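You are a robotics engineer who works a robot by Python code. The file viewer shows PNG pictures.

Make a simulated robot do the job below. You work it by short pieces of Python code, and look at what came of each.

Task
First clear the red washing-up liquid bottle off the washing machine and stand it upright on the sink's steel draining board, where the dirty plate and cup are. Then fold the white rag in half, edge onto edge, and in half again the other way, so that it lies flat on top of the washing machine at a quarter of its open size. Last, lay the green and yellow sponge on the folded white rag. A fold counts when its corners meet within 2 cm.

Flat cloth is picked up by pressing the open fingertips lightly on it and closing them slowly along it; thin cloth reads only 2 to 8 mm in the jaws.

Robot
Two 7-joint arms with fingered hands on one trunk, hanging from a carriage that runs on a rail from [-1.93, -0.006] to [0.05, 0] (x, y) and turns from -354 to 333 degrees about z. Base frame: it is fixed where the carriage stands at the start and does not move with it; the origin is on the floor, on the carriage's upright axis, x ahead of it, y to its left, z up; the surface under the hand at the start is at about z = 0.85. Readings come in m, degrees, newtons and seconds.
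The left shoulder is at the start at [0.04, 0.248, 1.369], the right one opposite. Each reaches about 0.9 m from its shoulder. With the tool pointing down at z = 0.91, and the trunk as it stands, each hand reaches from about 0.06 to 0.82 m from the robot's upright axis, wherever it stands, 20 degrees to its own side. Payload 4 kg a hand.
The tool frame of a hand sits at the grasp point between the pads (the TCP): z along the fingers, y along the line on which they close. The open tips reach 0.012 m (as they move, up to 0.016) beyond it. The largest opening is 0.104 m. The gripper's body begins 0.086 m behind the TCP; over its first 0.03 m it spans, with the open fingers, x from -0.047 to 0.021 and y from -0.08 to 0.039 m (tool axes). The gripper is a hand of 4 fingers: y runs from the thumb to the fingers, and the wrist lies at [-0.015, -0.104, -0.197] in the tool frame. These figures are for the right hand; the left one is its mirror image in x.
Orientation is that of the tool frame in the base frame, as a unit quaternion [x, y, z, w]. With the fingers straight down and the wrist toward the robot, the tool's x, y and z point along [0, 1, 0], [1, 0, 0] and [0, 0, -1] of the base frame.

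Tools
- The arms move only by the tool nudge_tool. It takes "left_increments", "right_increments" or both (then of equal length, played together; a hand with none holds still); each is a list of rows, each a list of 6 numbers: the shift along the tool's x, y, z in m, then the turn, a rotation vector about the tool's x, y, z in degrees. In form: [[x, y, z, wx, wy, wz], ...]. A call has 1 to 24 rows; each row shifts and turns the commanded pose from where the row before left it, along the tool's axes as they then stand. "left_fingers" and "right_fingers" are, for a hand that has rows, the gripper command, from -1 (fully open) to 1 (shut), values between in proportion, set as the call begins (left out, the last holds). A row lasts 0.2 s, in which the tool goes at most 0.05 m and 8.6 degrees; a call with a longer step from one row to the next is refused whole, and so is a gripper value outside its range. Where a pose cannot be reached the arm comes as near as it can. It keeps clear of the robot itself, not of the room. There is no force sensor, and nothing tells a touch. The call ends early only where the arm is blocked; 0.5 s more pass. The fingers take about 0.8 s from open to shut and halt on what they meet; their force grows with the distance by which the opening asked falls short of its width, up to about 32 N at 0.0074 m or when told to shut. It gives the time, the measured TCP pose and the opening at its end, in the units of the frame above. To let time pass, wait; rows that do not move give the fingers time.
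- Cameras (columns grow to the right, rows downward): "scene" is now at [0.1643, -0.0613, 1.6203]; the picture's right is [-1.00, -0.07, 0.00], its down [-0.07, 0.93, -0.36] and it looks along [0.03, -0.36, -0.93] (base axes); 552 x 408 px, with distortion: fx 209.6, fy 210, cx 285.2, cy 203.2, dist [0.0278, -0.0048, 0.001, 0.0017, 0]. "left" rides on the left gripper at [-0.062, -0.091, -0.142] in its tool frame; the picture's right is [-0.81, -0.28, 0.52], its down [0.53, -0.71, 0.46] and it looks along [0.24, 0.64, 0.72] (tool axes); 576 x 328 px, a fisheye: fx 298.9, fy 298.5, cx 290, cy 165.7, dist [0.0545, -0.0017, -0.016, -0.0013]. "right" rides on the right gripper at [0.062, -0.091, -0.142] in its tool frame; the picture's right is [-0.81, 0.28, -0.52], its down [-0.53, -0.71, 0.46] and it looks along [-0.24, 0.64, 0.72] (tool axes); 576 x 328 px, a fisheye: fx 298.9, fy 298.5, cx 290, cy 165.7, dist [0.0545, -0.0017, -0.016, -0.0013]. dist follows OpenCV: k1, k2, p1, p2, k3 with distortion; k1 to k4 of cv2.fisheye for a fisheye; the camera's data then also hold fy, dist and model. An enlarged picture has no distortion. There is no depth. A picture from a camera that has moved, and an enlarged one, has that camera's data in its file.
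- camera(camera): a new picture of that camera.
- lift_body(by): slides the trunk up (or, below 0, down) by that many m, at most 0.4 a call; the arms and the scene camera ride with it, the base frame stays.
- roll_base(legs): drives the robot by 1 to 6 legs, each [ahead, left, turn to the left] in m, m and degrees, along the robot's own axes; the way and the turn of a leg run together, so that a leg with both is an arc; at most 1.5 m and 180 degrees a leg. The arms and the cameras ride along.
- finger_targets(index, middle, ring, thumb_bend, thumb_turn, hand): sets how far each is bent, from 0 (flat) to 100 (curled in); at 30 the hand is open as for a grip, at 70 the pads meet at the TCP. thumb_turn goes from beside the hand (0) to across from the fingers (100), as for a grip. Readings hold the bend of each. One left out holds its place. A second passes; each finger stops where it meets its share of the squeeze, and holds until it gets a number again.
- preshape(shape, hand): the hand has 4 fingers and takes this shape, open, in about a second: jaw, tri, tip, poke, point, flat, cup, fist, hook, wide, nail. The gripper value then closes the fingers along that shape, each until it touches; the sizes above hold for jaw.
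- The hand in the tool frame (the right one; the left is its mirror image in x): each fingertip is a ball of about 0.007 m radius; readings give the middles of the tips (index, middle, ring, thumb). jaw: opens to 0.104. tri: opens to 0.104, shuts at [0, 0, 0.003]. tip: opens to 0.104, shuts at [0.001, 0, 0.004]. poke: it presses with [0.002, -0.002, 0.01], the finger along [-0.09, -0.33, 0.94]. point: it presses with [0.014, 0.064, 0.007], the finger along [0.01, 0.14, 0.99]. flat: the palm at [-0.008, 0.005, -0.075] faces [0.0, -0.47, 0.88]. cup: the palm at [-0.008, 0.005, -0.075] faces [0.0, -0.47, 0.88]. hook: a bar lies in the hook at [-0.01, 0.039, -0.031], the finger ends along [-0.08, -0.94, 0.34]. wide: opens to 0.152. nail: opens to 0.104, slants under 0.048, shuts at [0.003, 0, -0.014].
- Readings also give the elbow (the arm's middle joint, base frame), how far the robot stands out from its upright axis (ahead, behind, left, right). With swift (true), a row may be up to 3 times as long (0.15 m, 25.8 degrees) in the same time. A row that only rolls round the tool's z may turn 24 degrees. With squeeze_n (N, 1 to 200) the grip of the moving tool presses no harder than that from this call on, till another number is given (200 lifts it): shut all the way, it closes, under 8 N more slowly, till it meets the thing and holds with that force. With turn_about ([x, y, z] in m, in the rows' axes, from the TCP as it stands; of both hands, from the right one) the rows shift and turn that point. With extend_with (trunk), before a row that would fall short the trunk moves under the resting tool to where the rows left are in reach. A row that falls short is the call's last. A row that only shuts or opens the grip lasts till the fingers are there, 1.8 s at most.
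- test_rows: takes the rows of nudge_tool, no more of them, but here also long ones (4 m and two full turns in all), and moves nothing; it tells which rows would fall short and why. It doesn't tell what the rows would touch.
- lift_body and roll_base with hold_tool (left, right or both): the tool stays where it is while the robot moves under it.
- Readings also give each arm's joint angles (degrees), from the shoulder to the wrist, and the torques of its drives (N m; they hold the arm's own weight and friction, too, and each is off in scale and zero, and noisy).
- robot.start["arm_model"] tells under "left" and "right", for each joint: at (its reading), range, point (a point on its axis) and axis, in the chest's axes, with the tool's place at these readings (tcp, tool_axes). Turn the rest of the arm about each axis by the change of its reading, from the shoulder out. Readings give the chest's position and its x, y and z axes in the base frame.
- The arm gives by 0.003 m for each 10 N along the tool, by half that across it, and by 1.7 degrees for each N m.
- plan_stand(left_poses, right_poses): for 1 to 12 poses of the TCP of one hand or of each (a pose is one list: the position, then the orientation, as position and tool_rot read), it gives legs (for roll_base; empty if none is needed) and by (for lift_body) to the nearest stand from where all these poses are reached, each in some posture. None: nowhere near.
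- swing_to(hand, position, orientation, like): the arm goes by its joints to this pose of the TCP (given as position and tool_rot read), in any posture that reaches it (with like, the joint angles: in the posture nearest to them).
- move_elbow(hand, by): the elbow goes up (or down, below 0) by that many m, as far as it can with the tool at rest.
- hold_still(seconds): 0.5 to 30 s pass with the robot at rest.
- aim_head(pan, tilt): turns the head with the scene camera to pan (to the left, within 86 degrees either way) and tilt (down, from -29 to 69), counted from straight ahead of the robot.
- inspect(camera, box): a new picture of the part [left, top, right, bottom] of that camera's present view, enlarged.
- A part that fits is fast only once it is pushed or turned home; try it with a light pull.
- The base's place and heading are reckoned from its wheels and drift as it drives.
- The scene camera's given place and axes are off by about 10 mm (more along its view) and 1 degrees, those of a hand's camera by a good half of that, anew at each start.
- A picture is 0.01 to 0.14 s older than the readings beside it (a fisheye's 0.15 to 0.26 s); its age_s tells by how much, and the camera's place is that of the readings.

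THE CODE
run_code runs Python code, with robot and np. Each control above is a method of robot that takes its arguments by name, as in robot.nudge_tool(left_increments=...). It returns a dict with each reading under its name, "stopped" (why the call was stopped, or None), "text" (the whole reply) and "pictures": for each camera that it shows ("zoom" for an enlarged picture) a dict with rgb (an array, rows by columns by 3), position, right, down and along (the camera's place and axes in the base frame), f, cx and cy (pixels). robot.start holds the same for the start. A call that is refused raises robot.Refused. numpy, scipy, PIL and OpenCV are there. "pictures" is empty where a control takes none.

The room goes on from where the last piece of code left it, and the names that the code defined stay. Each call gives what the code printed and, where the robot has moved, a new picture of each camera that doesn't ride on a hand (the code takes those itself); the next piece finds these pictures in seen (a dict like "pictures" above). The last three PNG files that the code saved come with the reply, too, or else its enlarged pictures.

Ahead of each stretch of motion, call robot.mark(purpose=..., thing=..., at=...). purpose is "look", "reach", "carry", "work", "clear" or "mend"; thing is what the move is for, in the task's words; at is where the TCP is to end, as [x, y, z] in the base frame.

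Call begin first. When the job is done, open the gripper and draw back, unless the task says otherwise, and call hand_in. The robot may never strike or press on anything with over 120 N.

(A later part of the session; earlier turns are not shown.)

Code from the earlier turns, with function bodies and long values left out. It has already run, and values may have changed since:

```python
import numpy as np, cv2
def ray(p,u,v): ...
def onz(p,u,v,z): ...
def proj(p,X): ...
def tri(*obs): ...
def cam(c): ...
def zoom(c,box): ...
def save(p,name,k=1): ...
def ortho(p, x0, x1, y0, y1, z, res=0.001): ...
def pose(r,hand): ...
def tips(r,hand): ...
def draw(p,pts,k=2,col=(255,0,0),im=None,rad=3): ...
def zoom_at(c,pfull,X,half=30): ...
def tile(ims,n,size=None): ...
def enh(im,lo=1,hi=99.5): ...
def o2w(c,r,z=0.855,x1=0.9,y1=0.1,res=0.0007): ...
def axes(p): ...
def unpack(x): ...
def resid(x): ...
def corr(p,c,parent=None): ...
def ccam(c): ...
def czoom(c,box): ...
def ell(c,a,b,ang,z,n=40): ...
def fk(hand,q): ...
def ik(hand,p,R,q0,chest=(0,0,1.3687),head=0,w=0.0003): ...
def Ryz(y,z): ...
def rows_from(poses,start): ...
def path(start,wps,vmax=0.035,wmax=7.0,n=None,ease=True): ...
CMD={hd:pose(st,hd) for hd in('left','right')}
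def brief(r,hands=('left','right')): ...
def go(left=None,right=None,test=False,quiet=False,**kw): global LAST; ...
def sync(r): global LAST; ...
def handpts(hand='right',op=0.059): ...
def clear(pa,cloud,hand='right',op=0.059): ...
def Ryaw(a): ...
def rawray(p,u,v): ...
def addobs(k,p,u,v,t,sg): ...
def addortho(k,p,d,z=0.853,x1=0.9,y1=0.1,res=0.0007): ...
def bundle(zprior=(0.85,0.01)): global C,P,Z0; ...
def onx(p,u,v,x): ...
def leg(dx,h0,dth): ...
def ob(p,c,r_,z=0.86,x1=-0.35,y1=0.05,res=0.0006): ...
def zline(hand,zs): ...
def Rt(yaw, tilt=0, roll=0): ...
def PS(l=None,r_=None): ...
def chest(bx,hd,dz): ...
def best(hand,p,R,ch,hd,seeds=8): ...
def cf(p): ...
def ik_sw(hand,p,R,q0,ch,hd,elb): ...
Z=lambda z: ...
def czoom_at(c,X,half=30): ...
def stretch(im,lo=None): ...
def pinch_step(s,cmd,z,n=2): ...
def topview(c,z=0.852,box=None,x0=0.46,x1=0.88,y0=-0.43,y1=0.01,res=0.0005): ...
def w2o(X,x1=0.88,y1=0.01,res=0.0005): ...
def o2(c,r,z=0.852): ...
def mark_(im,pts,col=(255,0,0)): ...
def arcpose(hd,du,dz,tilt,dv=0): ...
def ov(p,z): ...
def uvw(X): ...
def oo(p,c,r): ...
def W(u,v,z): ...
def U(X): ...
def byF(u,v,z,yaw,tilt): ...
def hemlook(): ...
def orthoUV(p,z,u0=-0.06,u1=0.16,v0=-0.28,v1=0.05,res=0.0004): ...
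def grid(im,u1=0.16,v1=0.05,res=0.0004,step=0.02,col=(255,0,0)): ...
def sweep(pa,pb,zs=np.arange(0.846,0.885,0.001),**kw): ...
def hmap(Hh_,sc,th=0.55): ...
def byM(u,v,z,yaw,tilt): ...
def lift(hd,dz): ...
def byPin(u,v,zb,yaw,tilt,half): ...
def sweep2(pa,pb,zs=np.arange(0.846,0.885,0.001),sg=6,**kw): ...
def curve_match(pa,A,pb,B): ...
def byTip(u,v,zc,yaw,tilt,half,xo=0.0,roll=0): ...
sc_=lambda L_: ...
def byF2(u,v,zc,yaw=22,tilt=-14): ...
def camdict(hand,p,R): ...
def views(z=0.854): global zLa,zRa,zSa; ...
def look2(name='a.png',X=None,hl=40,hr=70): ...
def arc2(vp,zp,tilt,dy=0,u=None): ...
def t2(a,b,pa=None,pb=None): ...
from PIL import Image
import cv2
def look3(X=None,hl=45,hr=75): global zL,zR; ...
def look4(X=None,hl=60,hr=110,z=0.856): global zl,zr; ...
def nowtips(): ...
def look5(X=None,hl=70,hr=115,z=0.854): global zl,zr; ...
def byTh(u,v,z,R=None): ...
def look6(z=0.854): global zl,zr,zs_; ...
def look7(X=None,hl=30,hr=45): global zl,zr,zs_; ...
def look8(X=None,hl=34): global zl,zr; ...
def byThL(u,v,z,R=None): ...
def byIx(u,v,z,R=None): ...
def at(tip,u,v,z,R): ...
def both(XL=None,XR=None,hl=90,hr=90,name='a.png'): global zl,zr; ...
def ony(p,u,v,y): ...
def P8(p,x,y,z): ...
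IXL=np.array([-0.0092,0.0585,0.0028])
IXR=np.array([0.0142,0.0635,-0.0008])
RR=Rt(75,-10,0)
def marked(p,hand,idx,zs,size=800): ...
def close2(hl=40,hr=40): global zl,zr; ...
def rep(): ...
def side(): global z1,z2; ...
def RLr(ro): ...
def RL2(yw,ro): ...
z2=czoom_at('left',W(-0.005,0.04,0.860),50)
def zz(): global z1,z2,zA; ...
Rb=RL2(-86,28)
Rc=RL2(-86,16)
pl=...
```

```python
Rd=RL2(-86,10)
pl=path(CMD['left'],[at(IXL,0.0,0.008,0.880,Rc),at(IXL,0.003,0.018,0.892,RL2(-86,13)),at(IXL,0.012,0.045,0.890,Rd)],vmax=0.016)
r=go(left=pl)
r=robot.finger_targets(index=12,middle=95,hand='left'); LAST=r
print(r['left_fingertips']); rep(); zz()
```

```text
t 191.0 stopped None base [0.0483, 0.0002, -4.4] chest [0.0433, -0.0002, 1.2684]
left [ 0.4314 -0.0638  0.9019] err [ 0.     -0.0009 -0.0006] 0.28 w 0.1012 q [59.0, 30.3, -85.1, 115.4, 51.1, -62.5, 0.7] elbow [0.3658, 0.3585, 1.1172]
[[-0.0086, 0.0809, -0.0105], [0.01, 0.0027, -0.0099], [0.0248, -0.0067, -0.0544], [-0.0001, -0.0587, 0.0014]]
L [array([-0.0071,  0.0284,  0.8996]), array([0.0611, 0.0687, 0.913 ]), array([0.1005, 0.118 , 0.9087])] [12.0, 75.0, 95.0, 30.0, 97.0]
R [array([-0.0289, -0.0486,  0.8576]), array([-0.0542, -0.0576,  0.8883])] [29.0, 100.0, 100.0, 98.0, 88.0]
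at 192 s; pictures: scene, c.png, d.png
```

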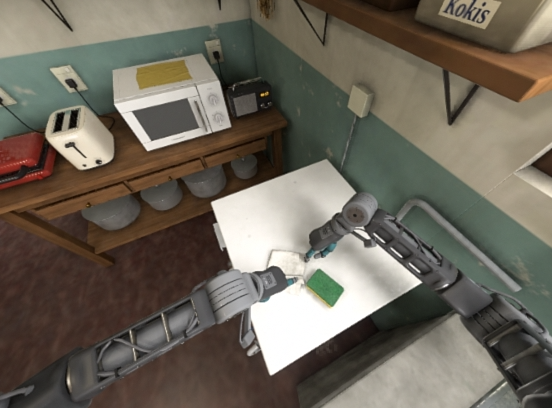

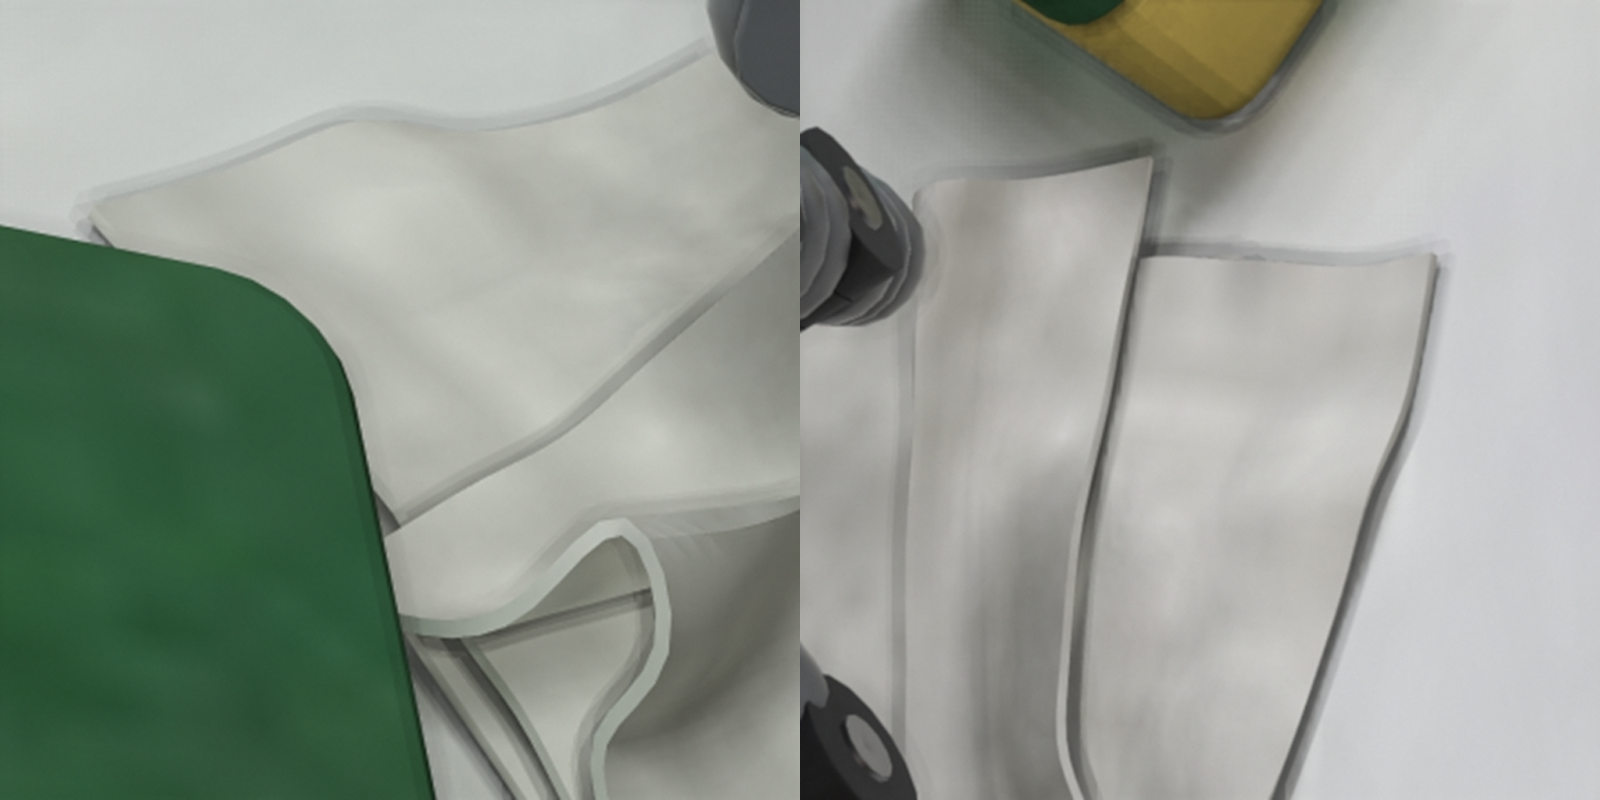

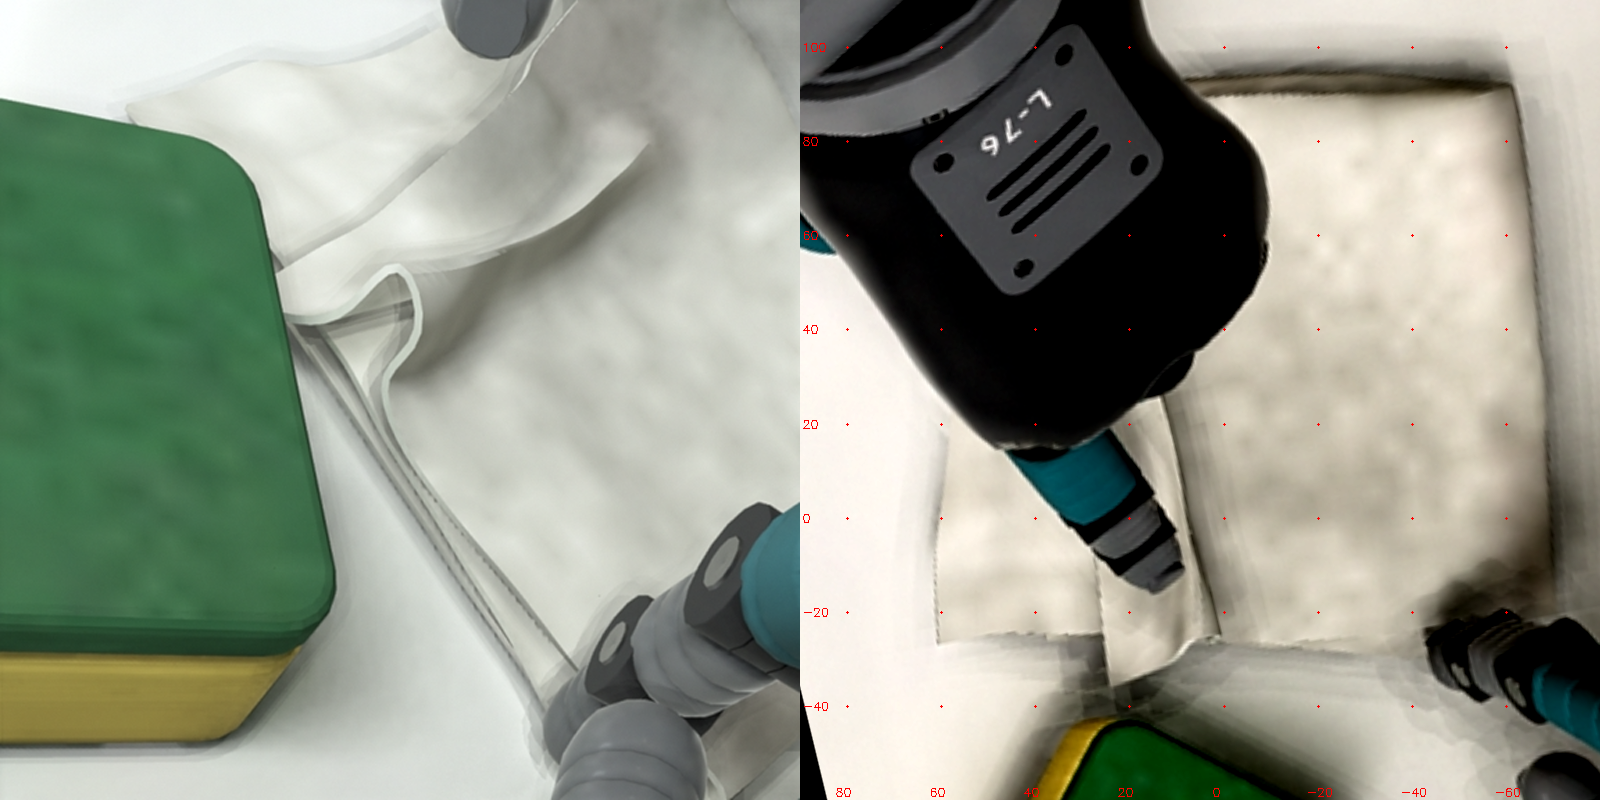

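```python
IXE=np.array([-0.0086,0.0809,-0.0105]); Re=Rt(-86,-12,8)
pl=path(CMD['left'],[at(IXE,-0.012,0.023,0.880,Re),at(IXE,-0.014,0.0205,0.866,Re),at(IXE,-0.014,0.0205,0.8595,Re)],vmax=0.012)
r=go(left=pl); rep(); print(r['left_fingertips']); zz()
```

```text
t 193.6 stopped None base [0.0483, 0.0002, -4.4] chest [0.0434, -0.0002, 1.2685]
left [ 0.4339 -0.076   0.8672] err [ 0.0006 -0.0012 -0.0001] 0.81 w 0.1274 q [57.8, 25.4, -87.1, 108.2, 51.3, -62.9, -0.7] elbow [0.3741, 0.3356, 1.1078]
L [array([-0.0152,  0.0179,  0.8598]), array([0.0561, 0.0686, 0.917 ]), array([0.0927, 0.1081, 0.8773])] [11.0, 94.0, 95.0, 30.0, 97.0]
R [array([-0.0286, -0.0486,  0.858 ]), array([-0.0539, -0.0577,  0.8886])] [29.0, 100.0, 100.0, 98.0, 88.0]
[[-0.008, 0.0823, -0.0101], [0.0101, -0.0137, -0.0471], [0.0248, -0.0067, -0.0544], [-0.0001, -0.0587, 0.0014]]
at 194 s; pictures: scene, c.png, d.png
```

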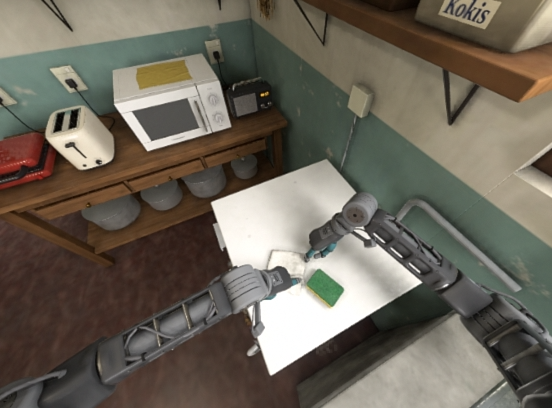

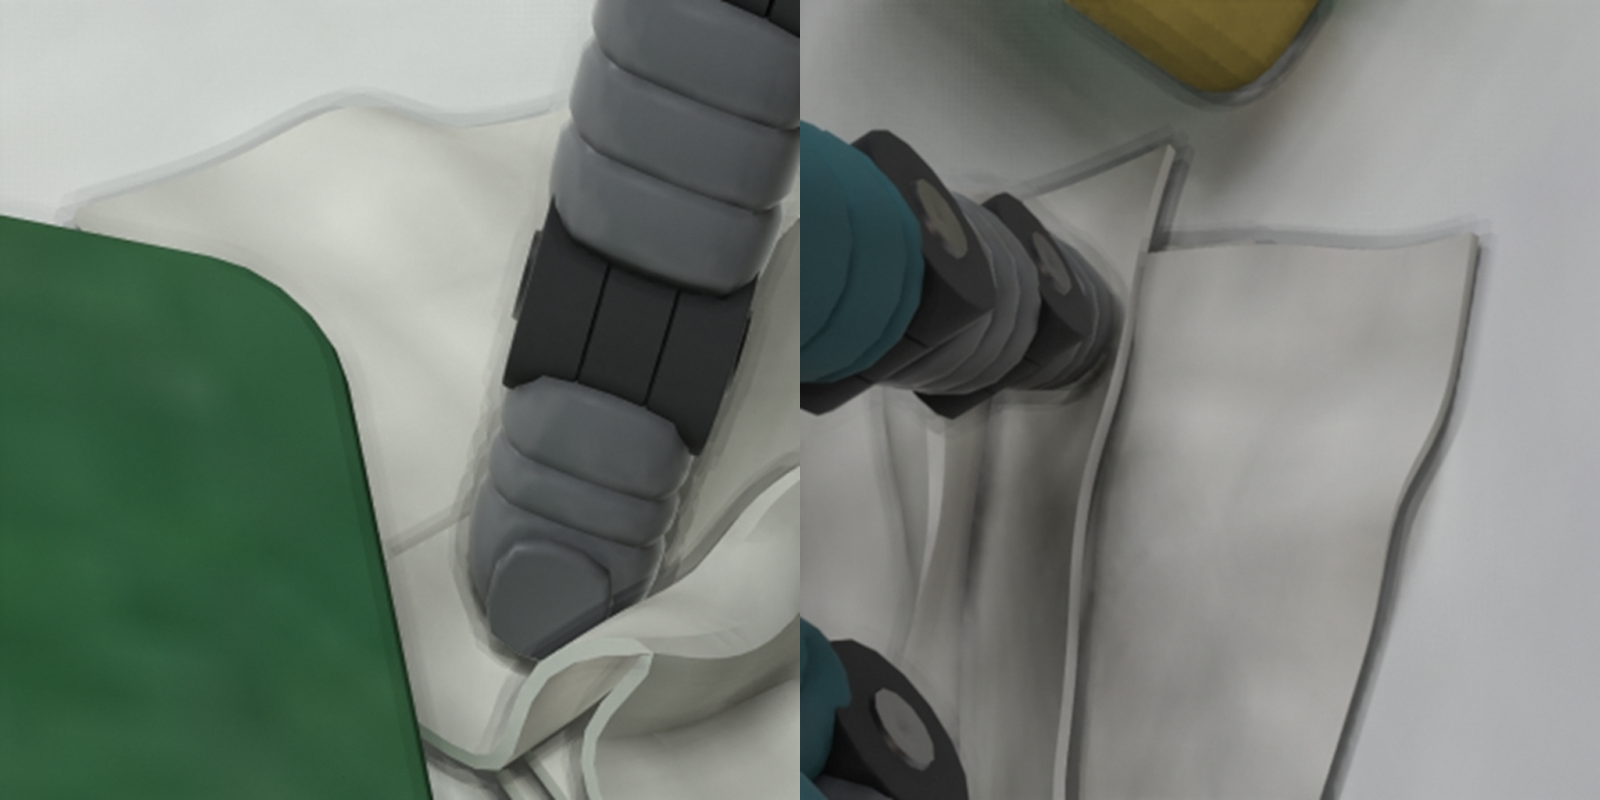

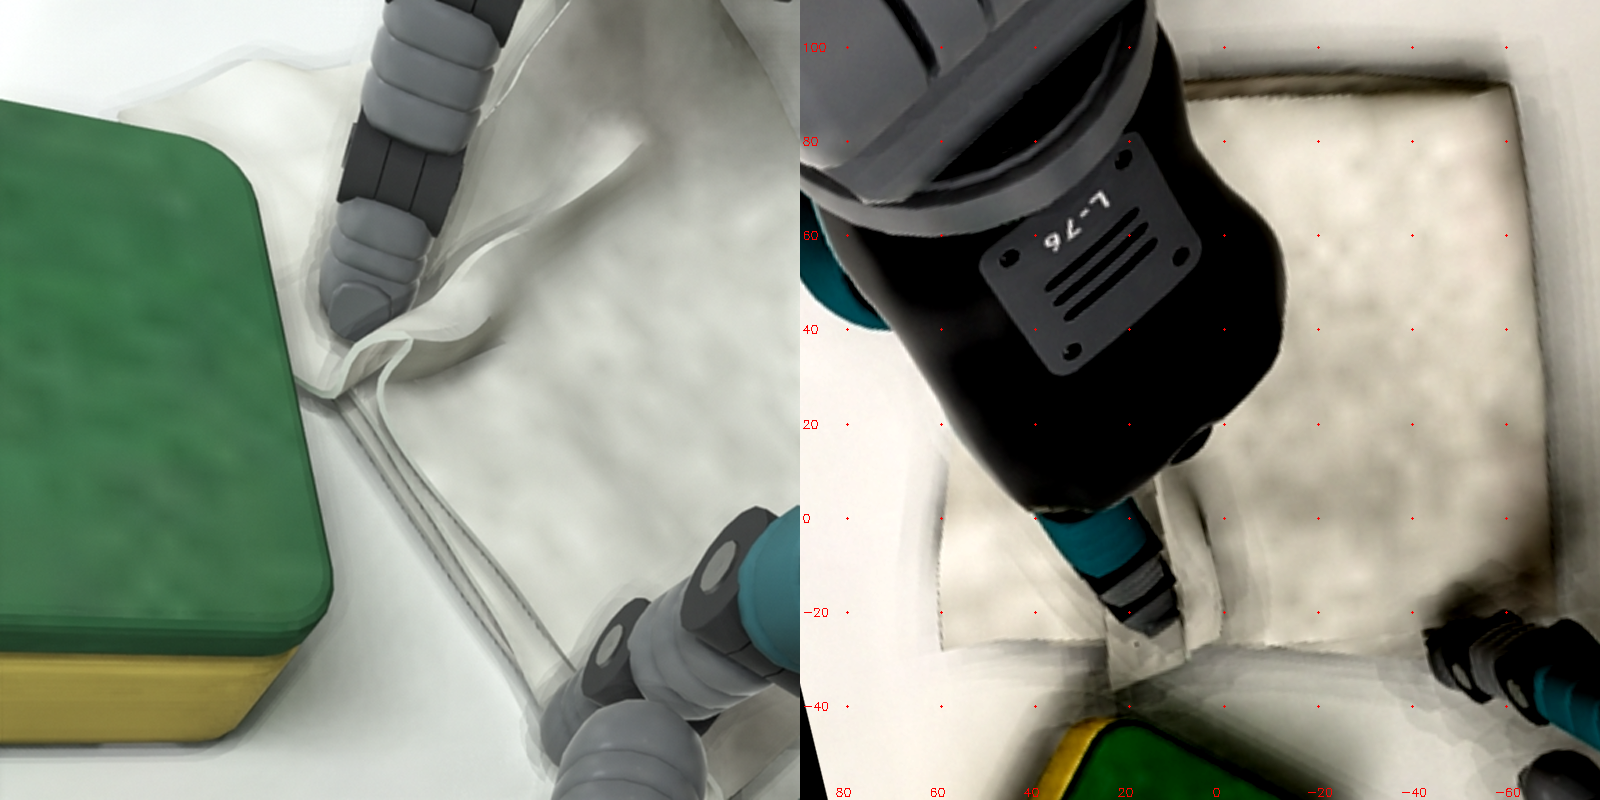

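```python
pl=[at(IXE,-0.014+0.002*t,0.0205+0.014*t,0.8597,Re) for t in (0.15,0.4,0.65,0.88,1)]
r=go(left=pl); rep(); zz()
```

```text
t 194.9 stopped None base [0.0483, 0.0002, -4.4] chest [0.0433, -0.0002, 1.2684]
left [ 0.4249 -0.065   0.8671] err [ 0.0011 -0.0007 -0.0004] 0.31 w 0.1286 q [57.4, 27.1, -87.3, 110.7, 50.6, -63.5, 0.2] elbow [0.3681, 0.3463, 1.1063]
L [array([-0.0133,  0.0318,  0.8595]), array([0.0565, 0.0803, 0.9181]), array([0.0954, 0.122 , 0.8776])] [11.0, 95.0, 95.0, 30.0, 97.0]
R [array([-0.0287, -0.0485,  0.8576]), array([-0.054 , -0.0576,  0.8883])] [29.0, 100.0, 100.0, 98.0, 88.0]
at 195 s; pictures: scene, c.png, d.png
```

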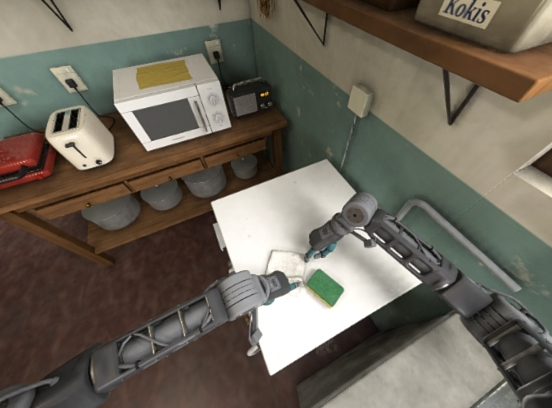

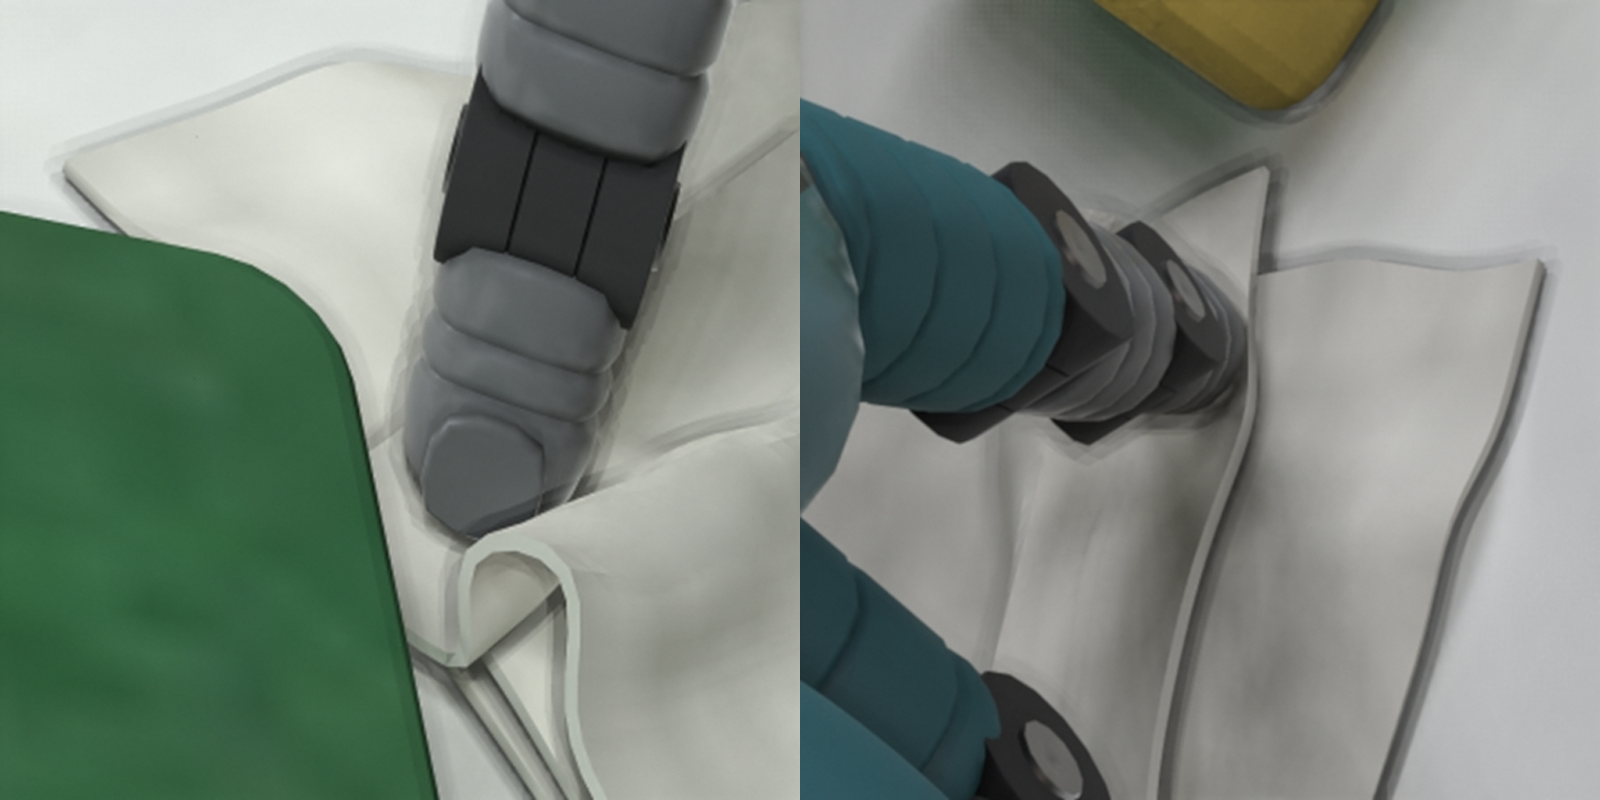

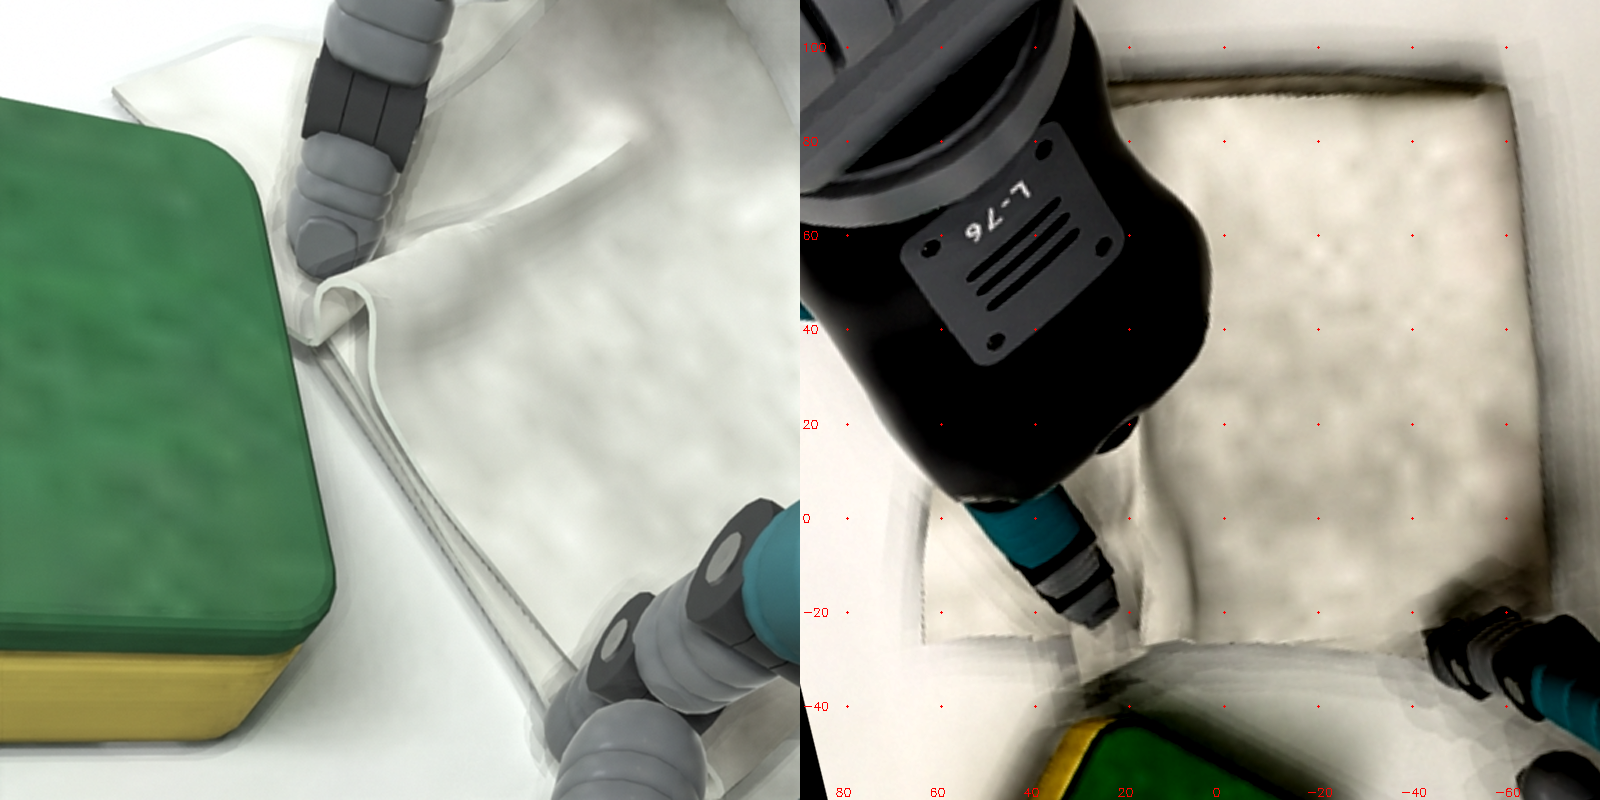

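```python
pl=[at(IXE,-0.012,0.035,0.866,Re),at(IXE,-0.012,0.030,0.873,Re),at(IXE,-0.013,0.022,0.873,Re),at(IXE,-0.013,0.0185,0.866,Re),at(IXE,-0.013,0.0185,0.8600,Re)]
pl+=[at(IXE,-0.013+0.003*t,0.0185+0.030*t,0.8598-0.001*max(0,(t-0.6)/0.4),Re) for t in (0.06,0.18,0.32,0.46,0.6,0.74,0.87,0.96,1)]
pr=[at(IXR,-0.027,-0.0495,0.8572,RR)]*len(pl)
r=go(left=pl,right=pr); rep(); zz()
```

```text
t 198.1 stopped None base [0.0483, 0.0002, -4.4] chest [0.0445, 0.0007, 1.2701]
left [ 0.4143 -0.0564  0.8669] err [-0.     -0.0026  0.0003] 0.25 w 0.1295 q [57.2, 29.1, -88.2, 113.2, 49.8, -63.3, 1.2] elbow [0.364, 0.353, 1.1058]
right [ 0.4715 -0.2749  0.8679] err [-0.0004  0.0004  0.0005] 0.52 w 0.0 q [13.3, 39.7, -19.7, 106.1, 64.7, -85.6, -52.0] elbow [0.1344, -0.4574, 1.0272]
L [array([-0.0153,  0.0451,  0.8603]), array([0.0563, 0.0938, 0.9179]), array([0.0952, 0.1355, 0.8776])] [10.0, 95.0, 95.0, 30.0, 97.0]
R [array([-0.0286, -0.0487,  0.8576]), array([-0.0539, -0.0579,  0.8882])] [29.0, 100.0, 100.0, 98.0, 88.0]
at 198 s; pictures: scene, c.png, d.png
```

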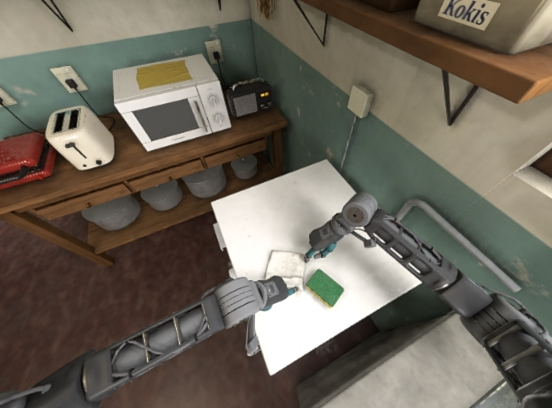

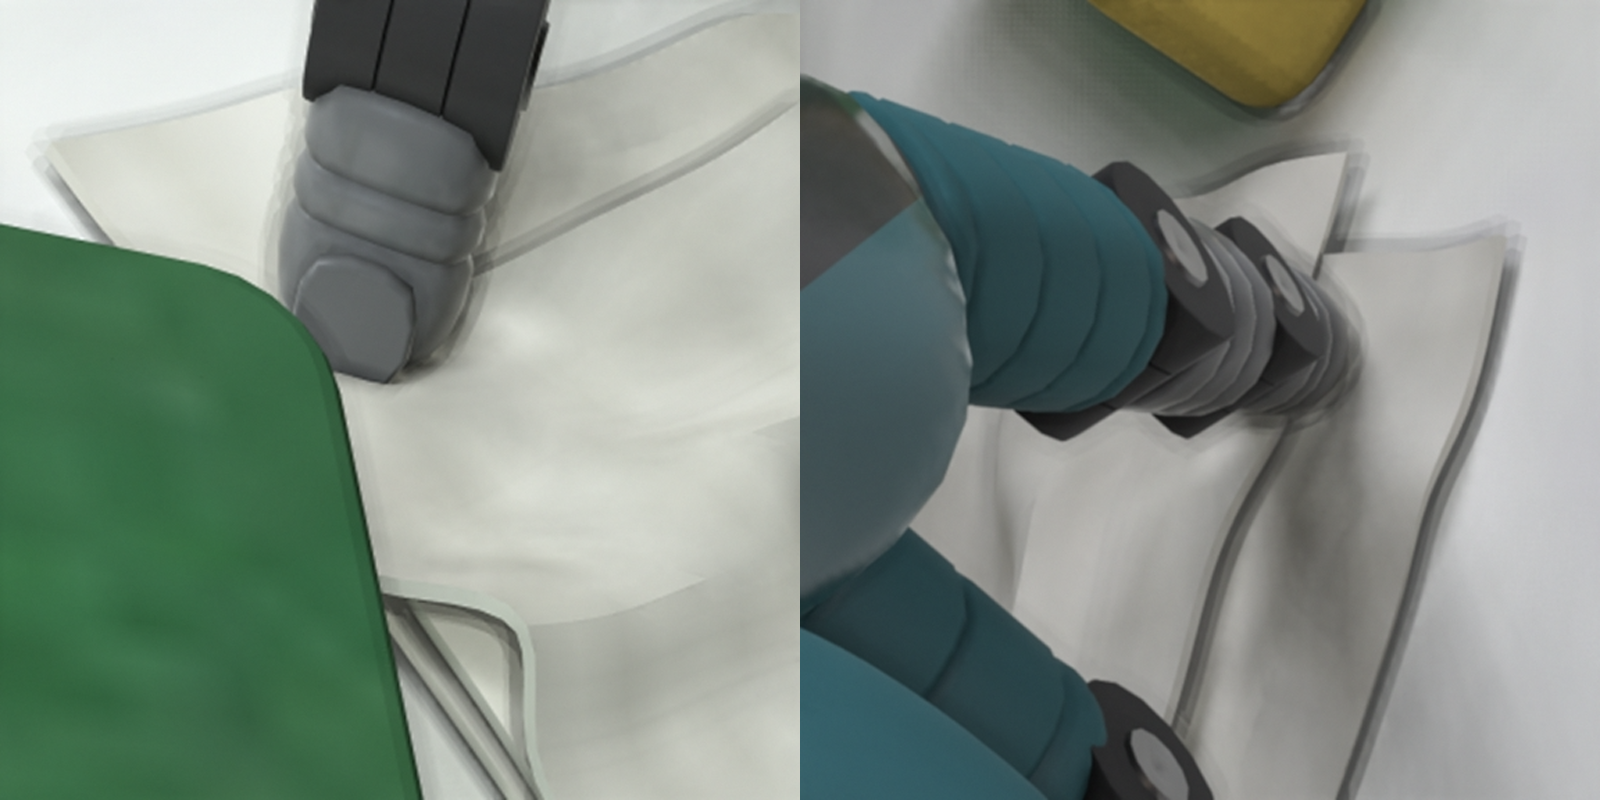

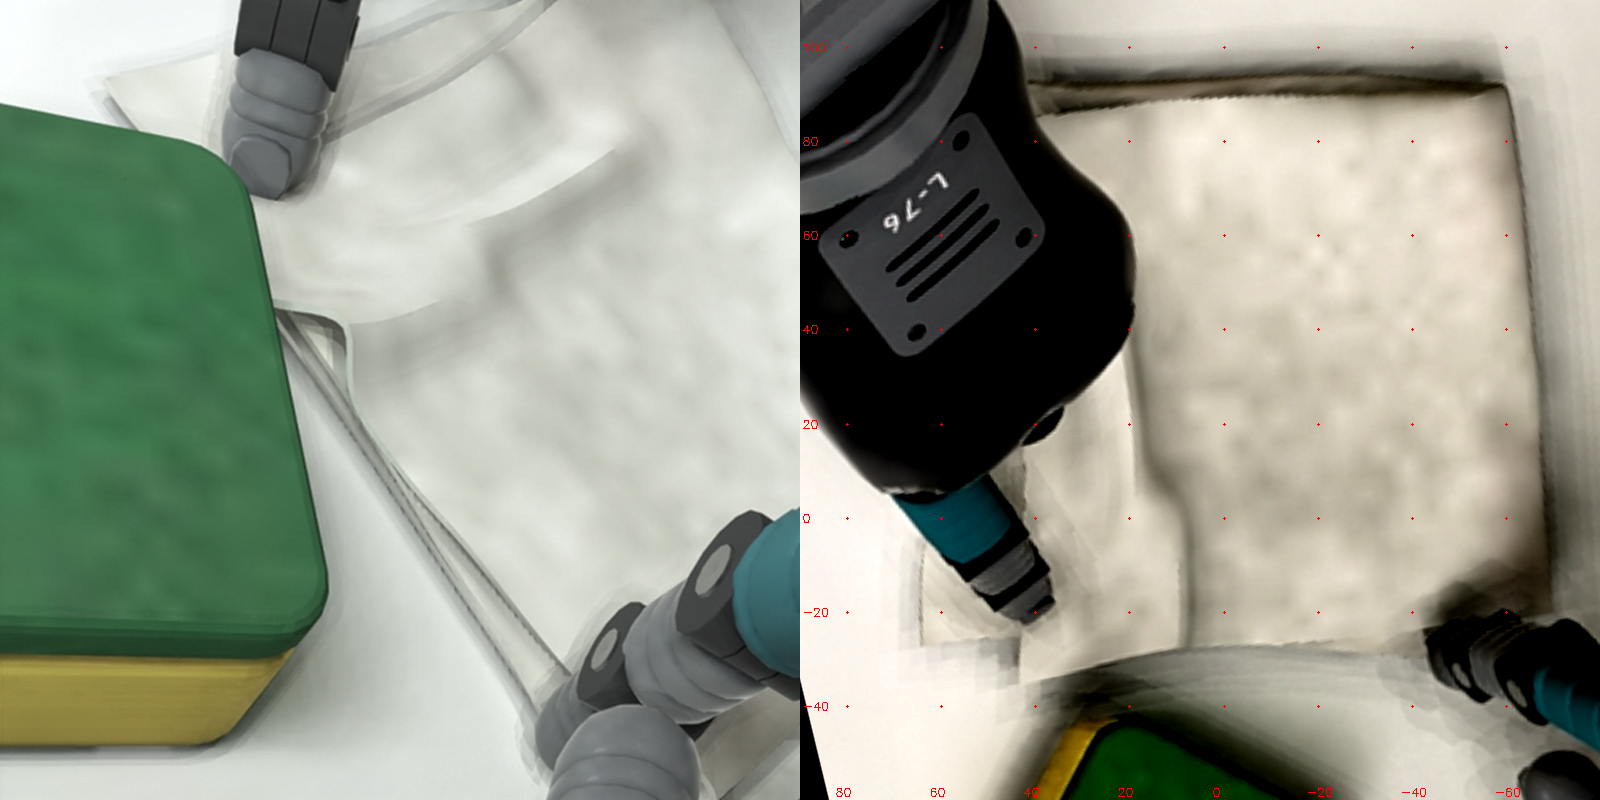

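```python
pl=[at(IXE,-0.011,0.048,0.867,Re),at(IXE,-0.010,0.038,0.875,Re),at(IXE,-0.008,0.018,0.878,Re),at(IXE,-0.008,0.002,0.874,Re),at(IXE,-0.008,-0.003,0.866,Re),at(IXE,-0.008,-0.001,0.8608,Re)]
pl+=[at(IXE,-0.008+0.001*t,-0.001+0.060*t,0.8603-0.0018*max(0,(t-0.6)/0.4),Re) for t in (0.05,0.14,0.25,0.37,0.49,0.61,0.73,0.84,0.94,1)]
r=go(left=pl); rep(); zz()
```

```text
t 201.7 stopped None base [0.0483, 0.0002, -4.4] chest [0.0445, 0.0007, 1.2703]
left [ 0.4079 -0.0449  0.8648] err [-0.0003 -0.0001 -0.0015] 0.25 w 0.1295 q [56.9, 30.8, -88.6, 115.3, 49.0, -63.2, 1.9] elbow [0.3599, 0.3665, 1.1099]
L [array([-0.0105,  0.0574,  0.8582]), array([0.061 , 0.1061, 0.9158]), array([0.1   , 0.1478, 0.8755])] [10.0, 95.0, 95.0, 30.0, 97.0]
R [array([-0.0284, -0.049 ,  0.8575]), array([-0.0538, -0.0581,  0.8881])] [29.0, 100.0, 100.0, 98.0, 88.0]
at 202 s; pictures: scene, c.png, d.png
```

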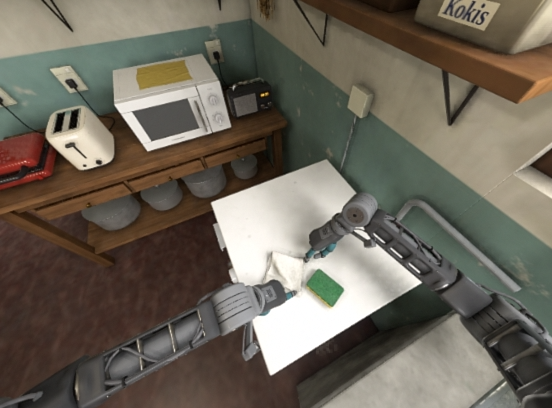

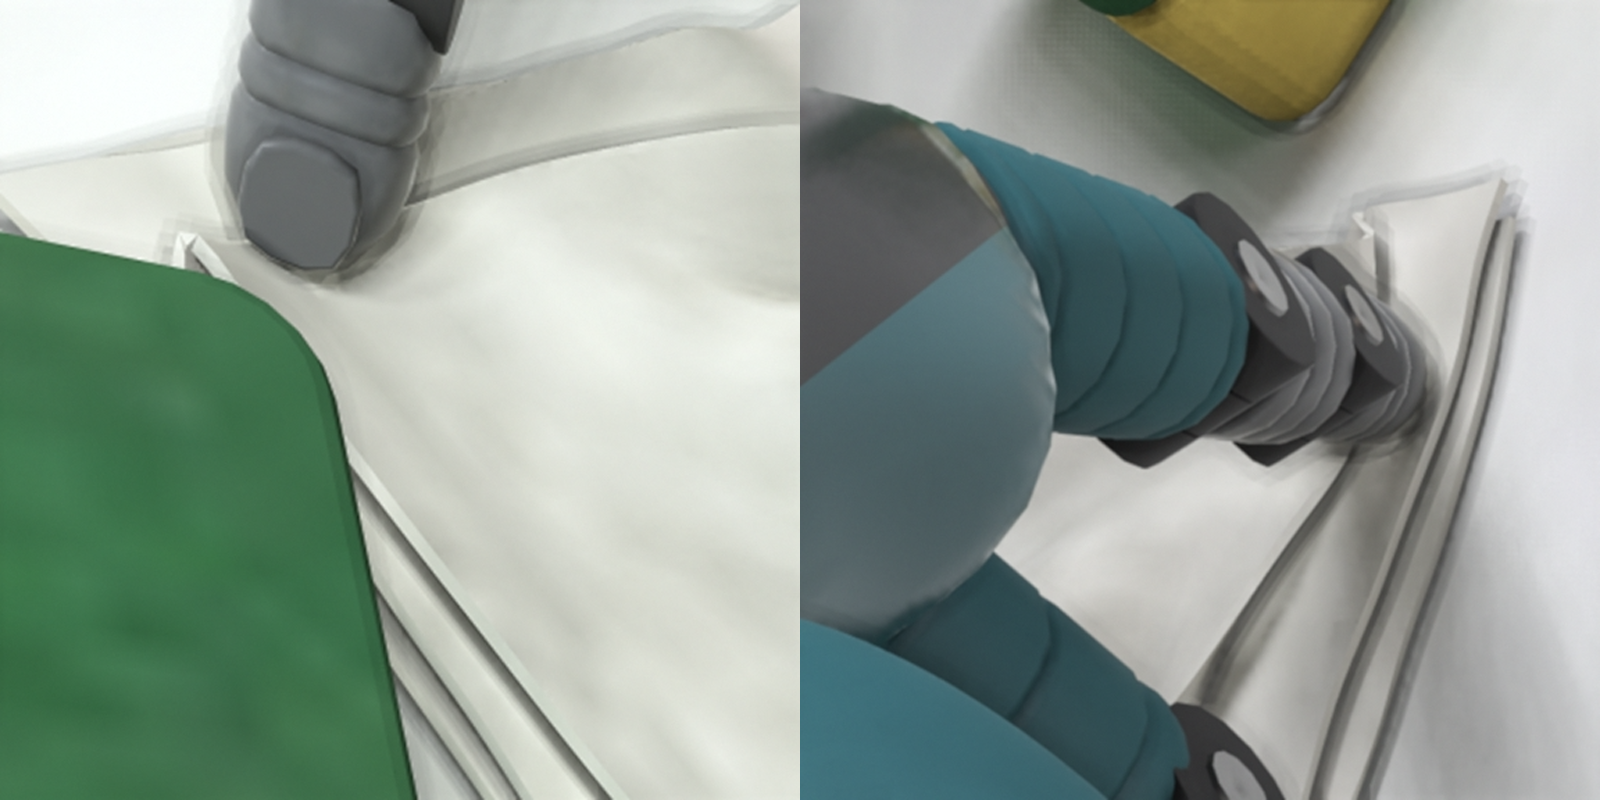

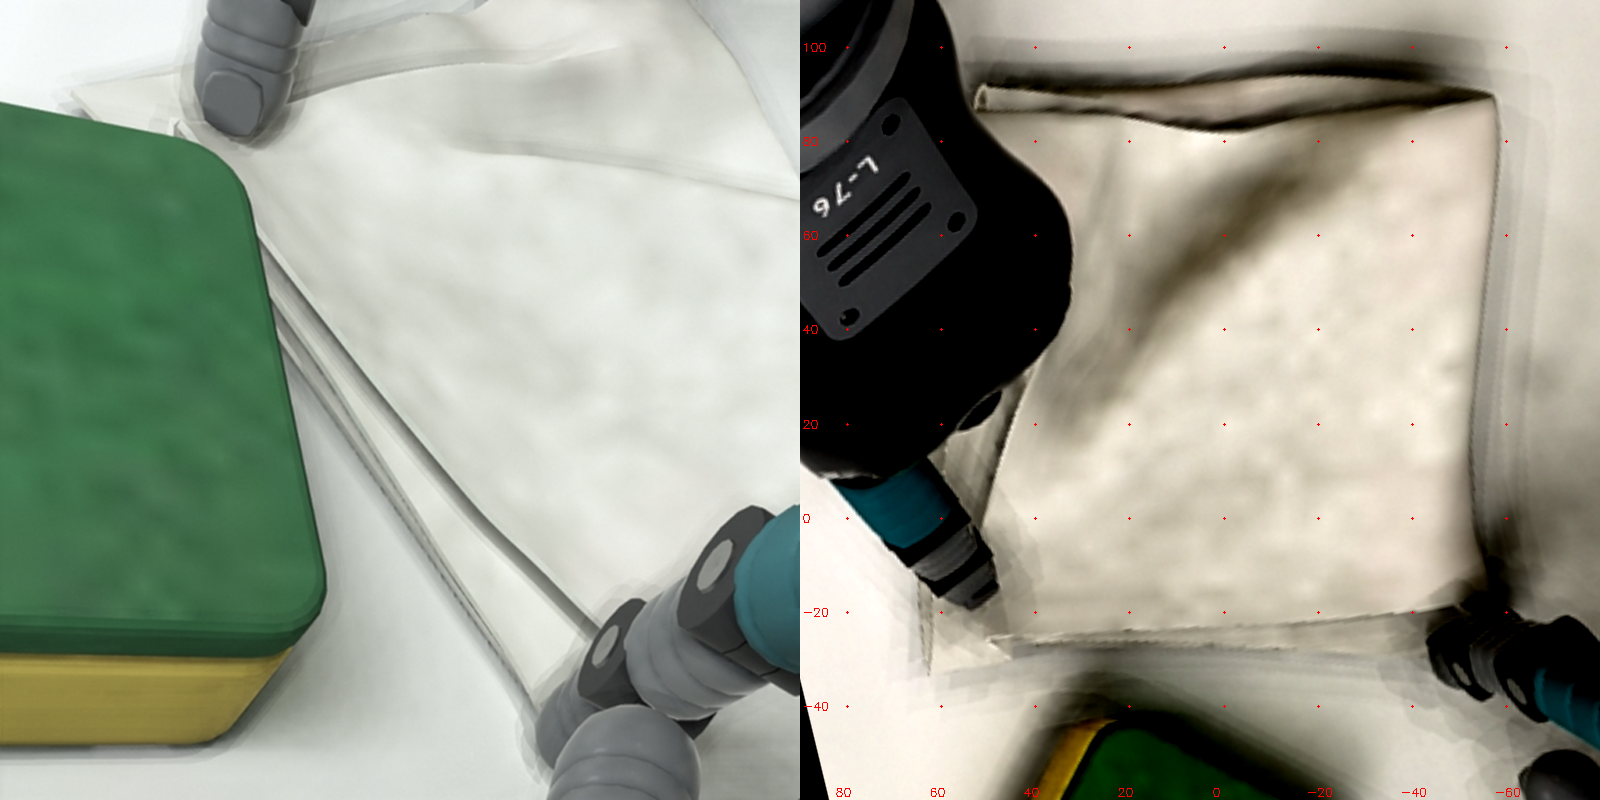

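```python
z1=czoom_at('right',W(-0.025,0.055,0.856),20); z2=czoom_at('left',W(-0.02,0.055,0.856),26)
Image.fromarray(np.hstack([cv2.resize(p['rgb'],(800,800),interpolation=cv2.INTER_CUBIC) for p in (z1,z2)])).save('c.png')
z5=czoom_at('scene',W(-0.02,0.02,0.856),18); z6=czoom_at('left',W(0.04,0.05,0.86),90)
Image.fromarray(np.hstack([cv2.resize(p['rgb'],(800,800),interpolation=cv2.INTER_CUBIC) for p in (z5,z6)])).save('d.png')
z8=czoom_at('right',W(-0.01,-0.03,0.856),80); Image.fromarray(cv2.resize(z8['rgb'],(800,800),interpolation=cv2.INTER_CUBIC)).save('a.png')
```

```text
at 202 s; pictures: c.png, d.png, a.png
```

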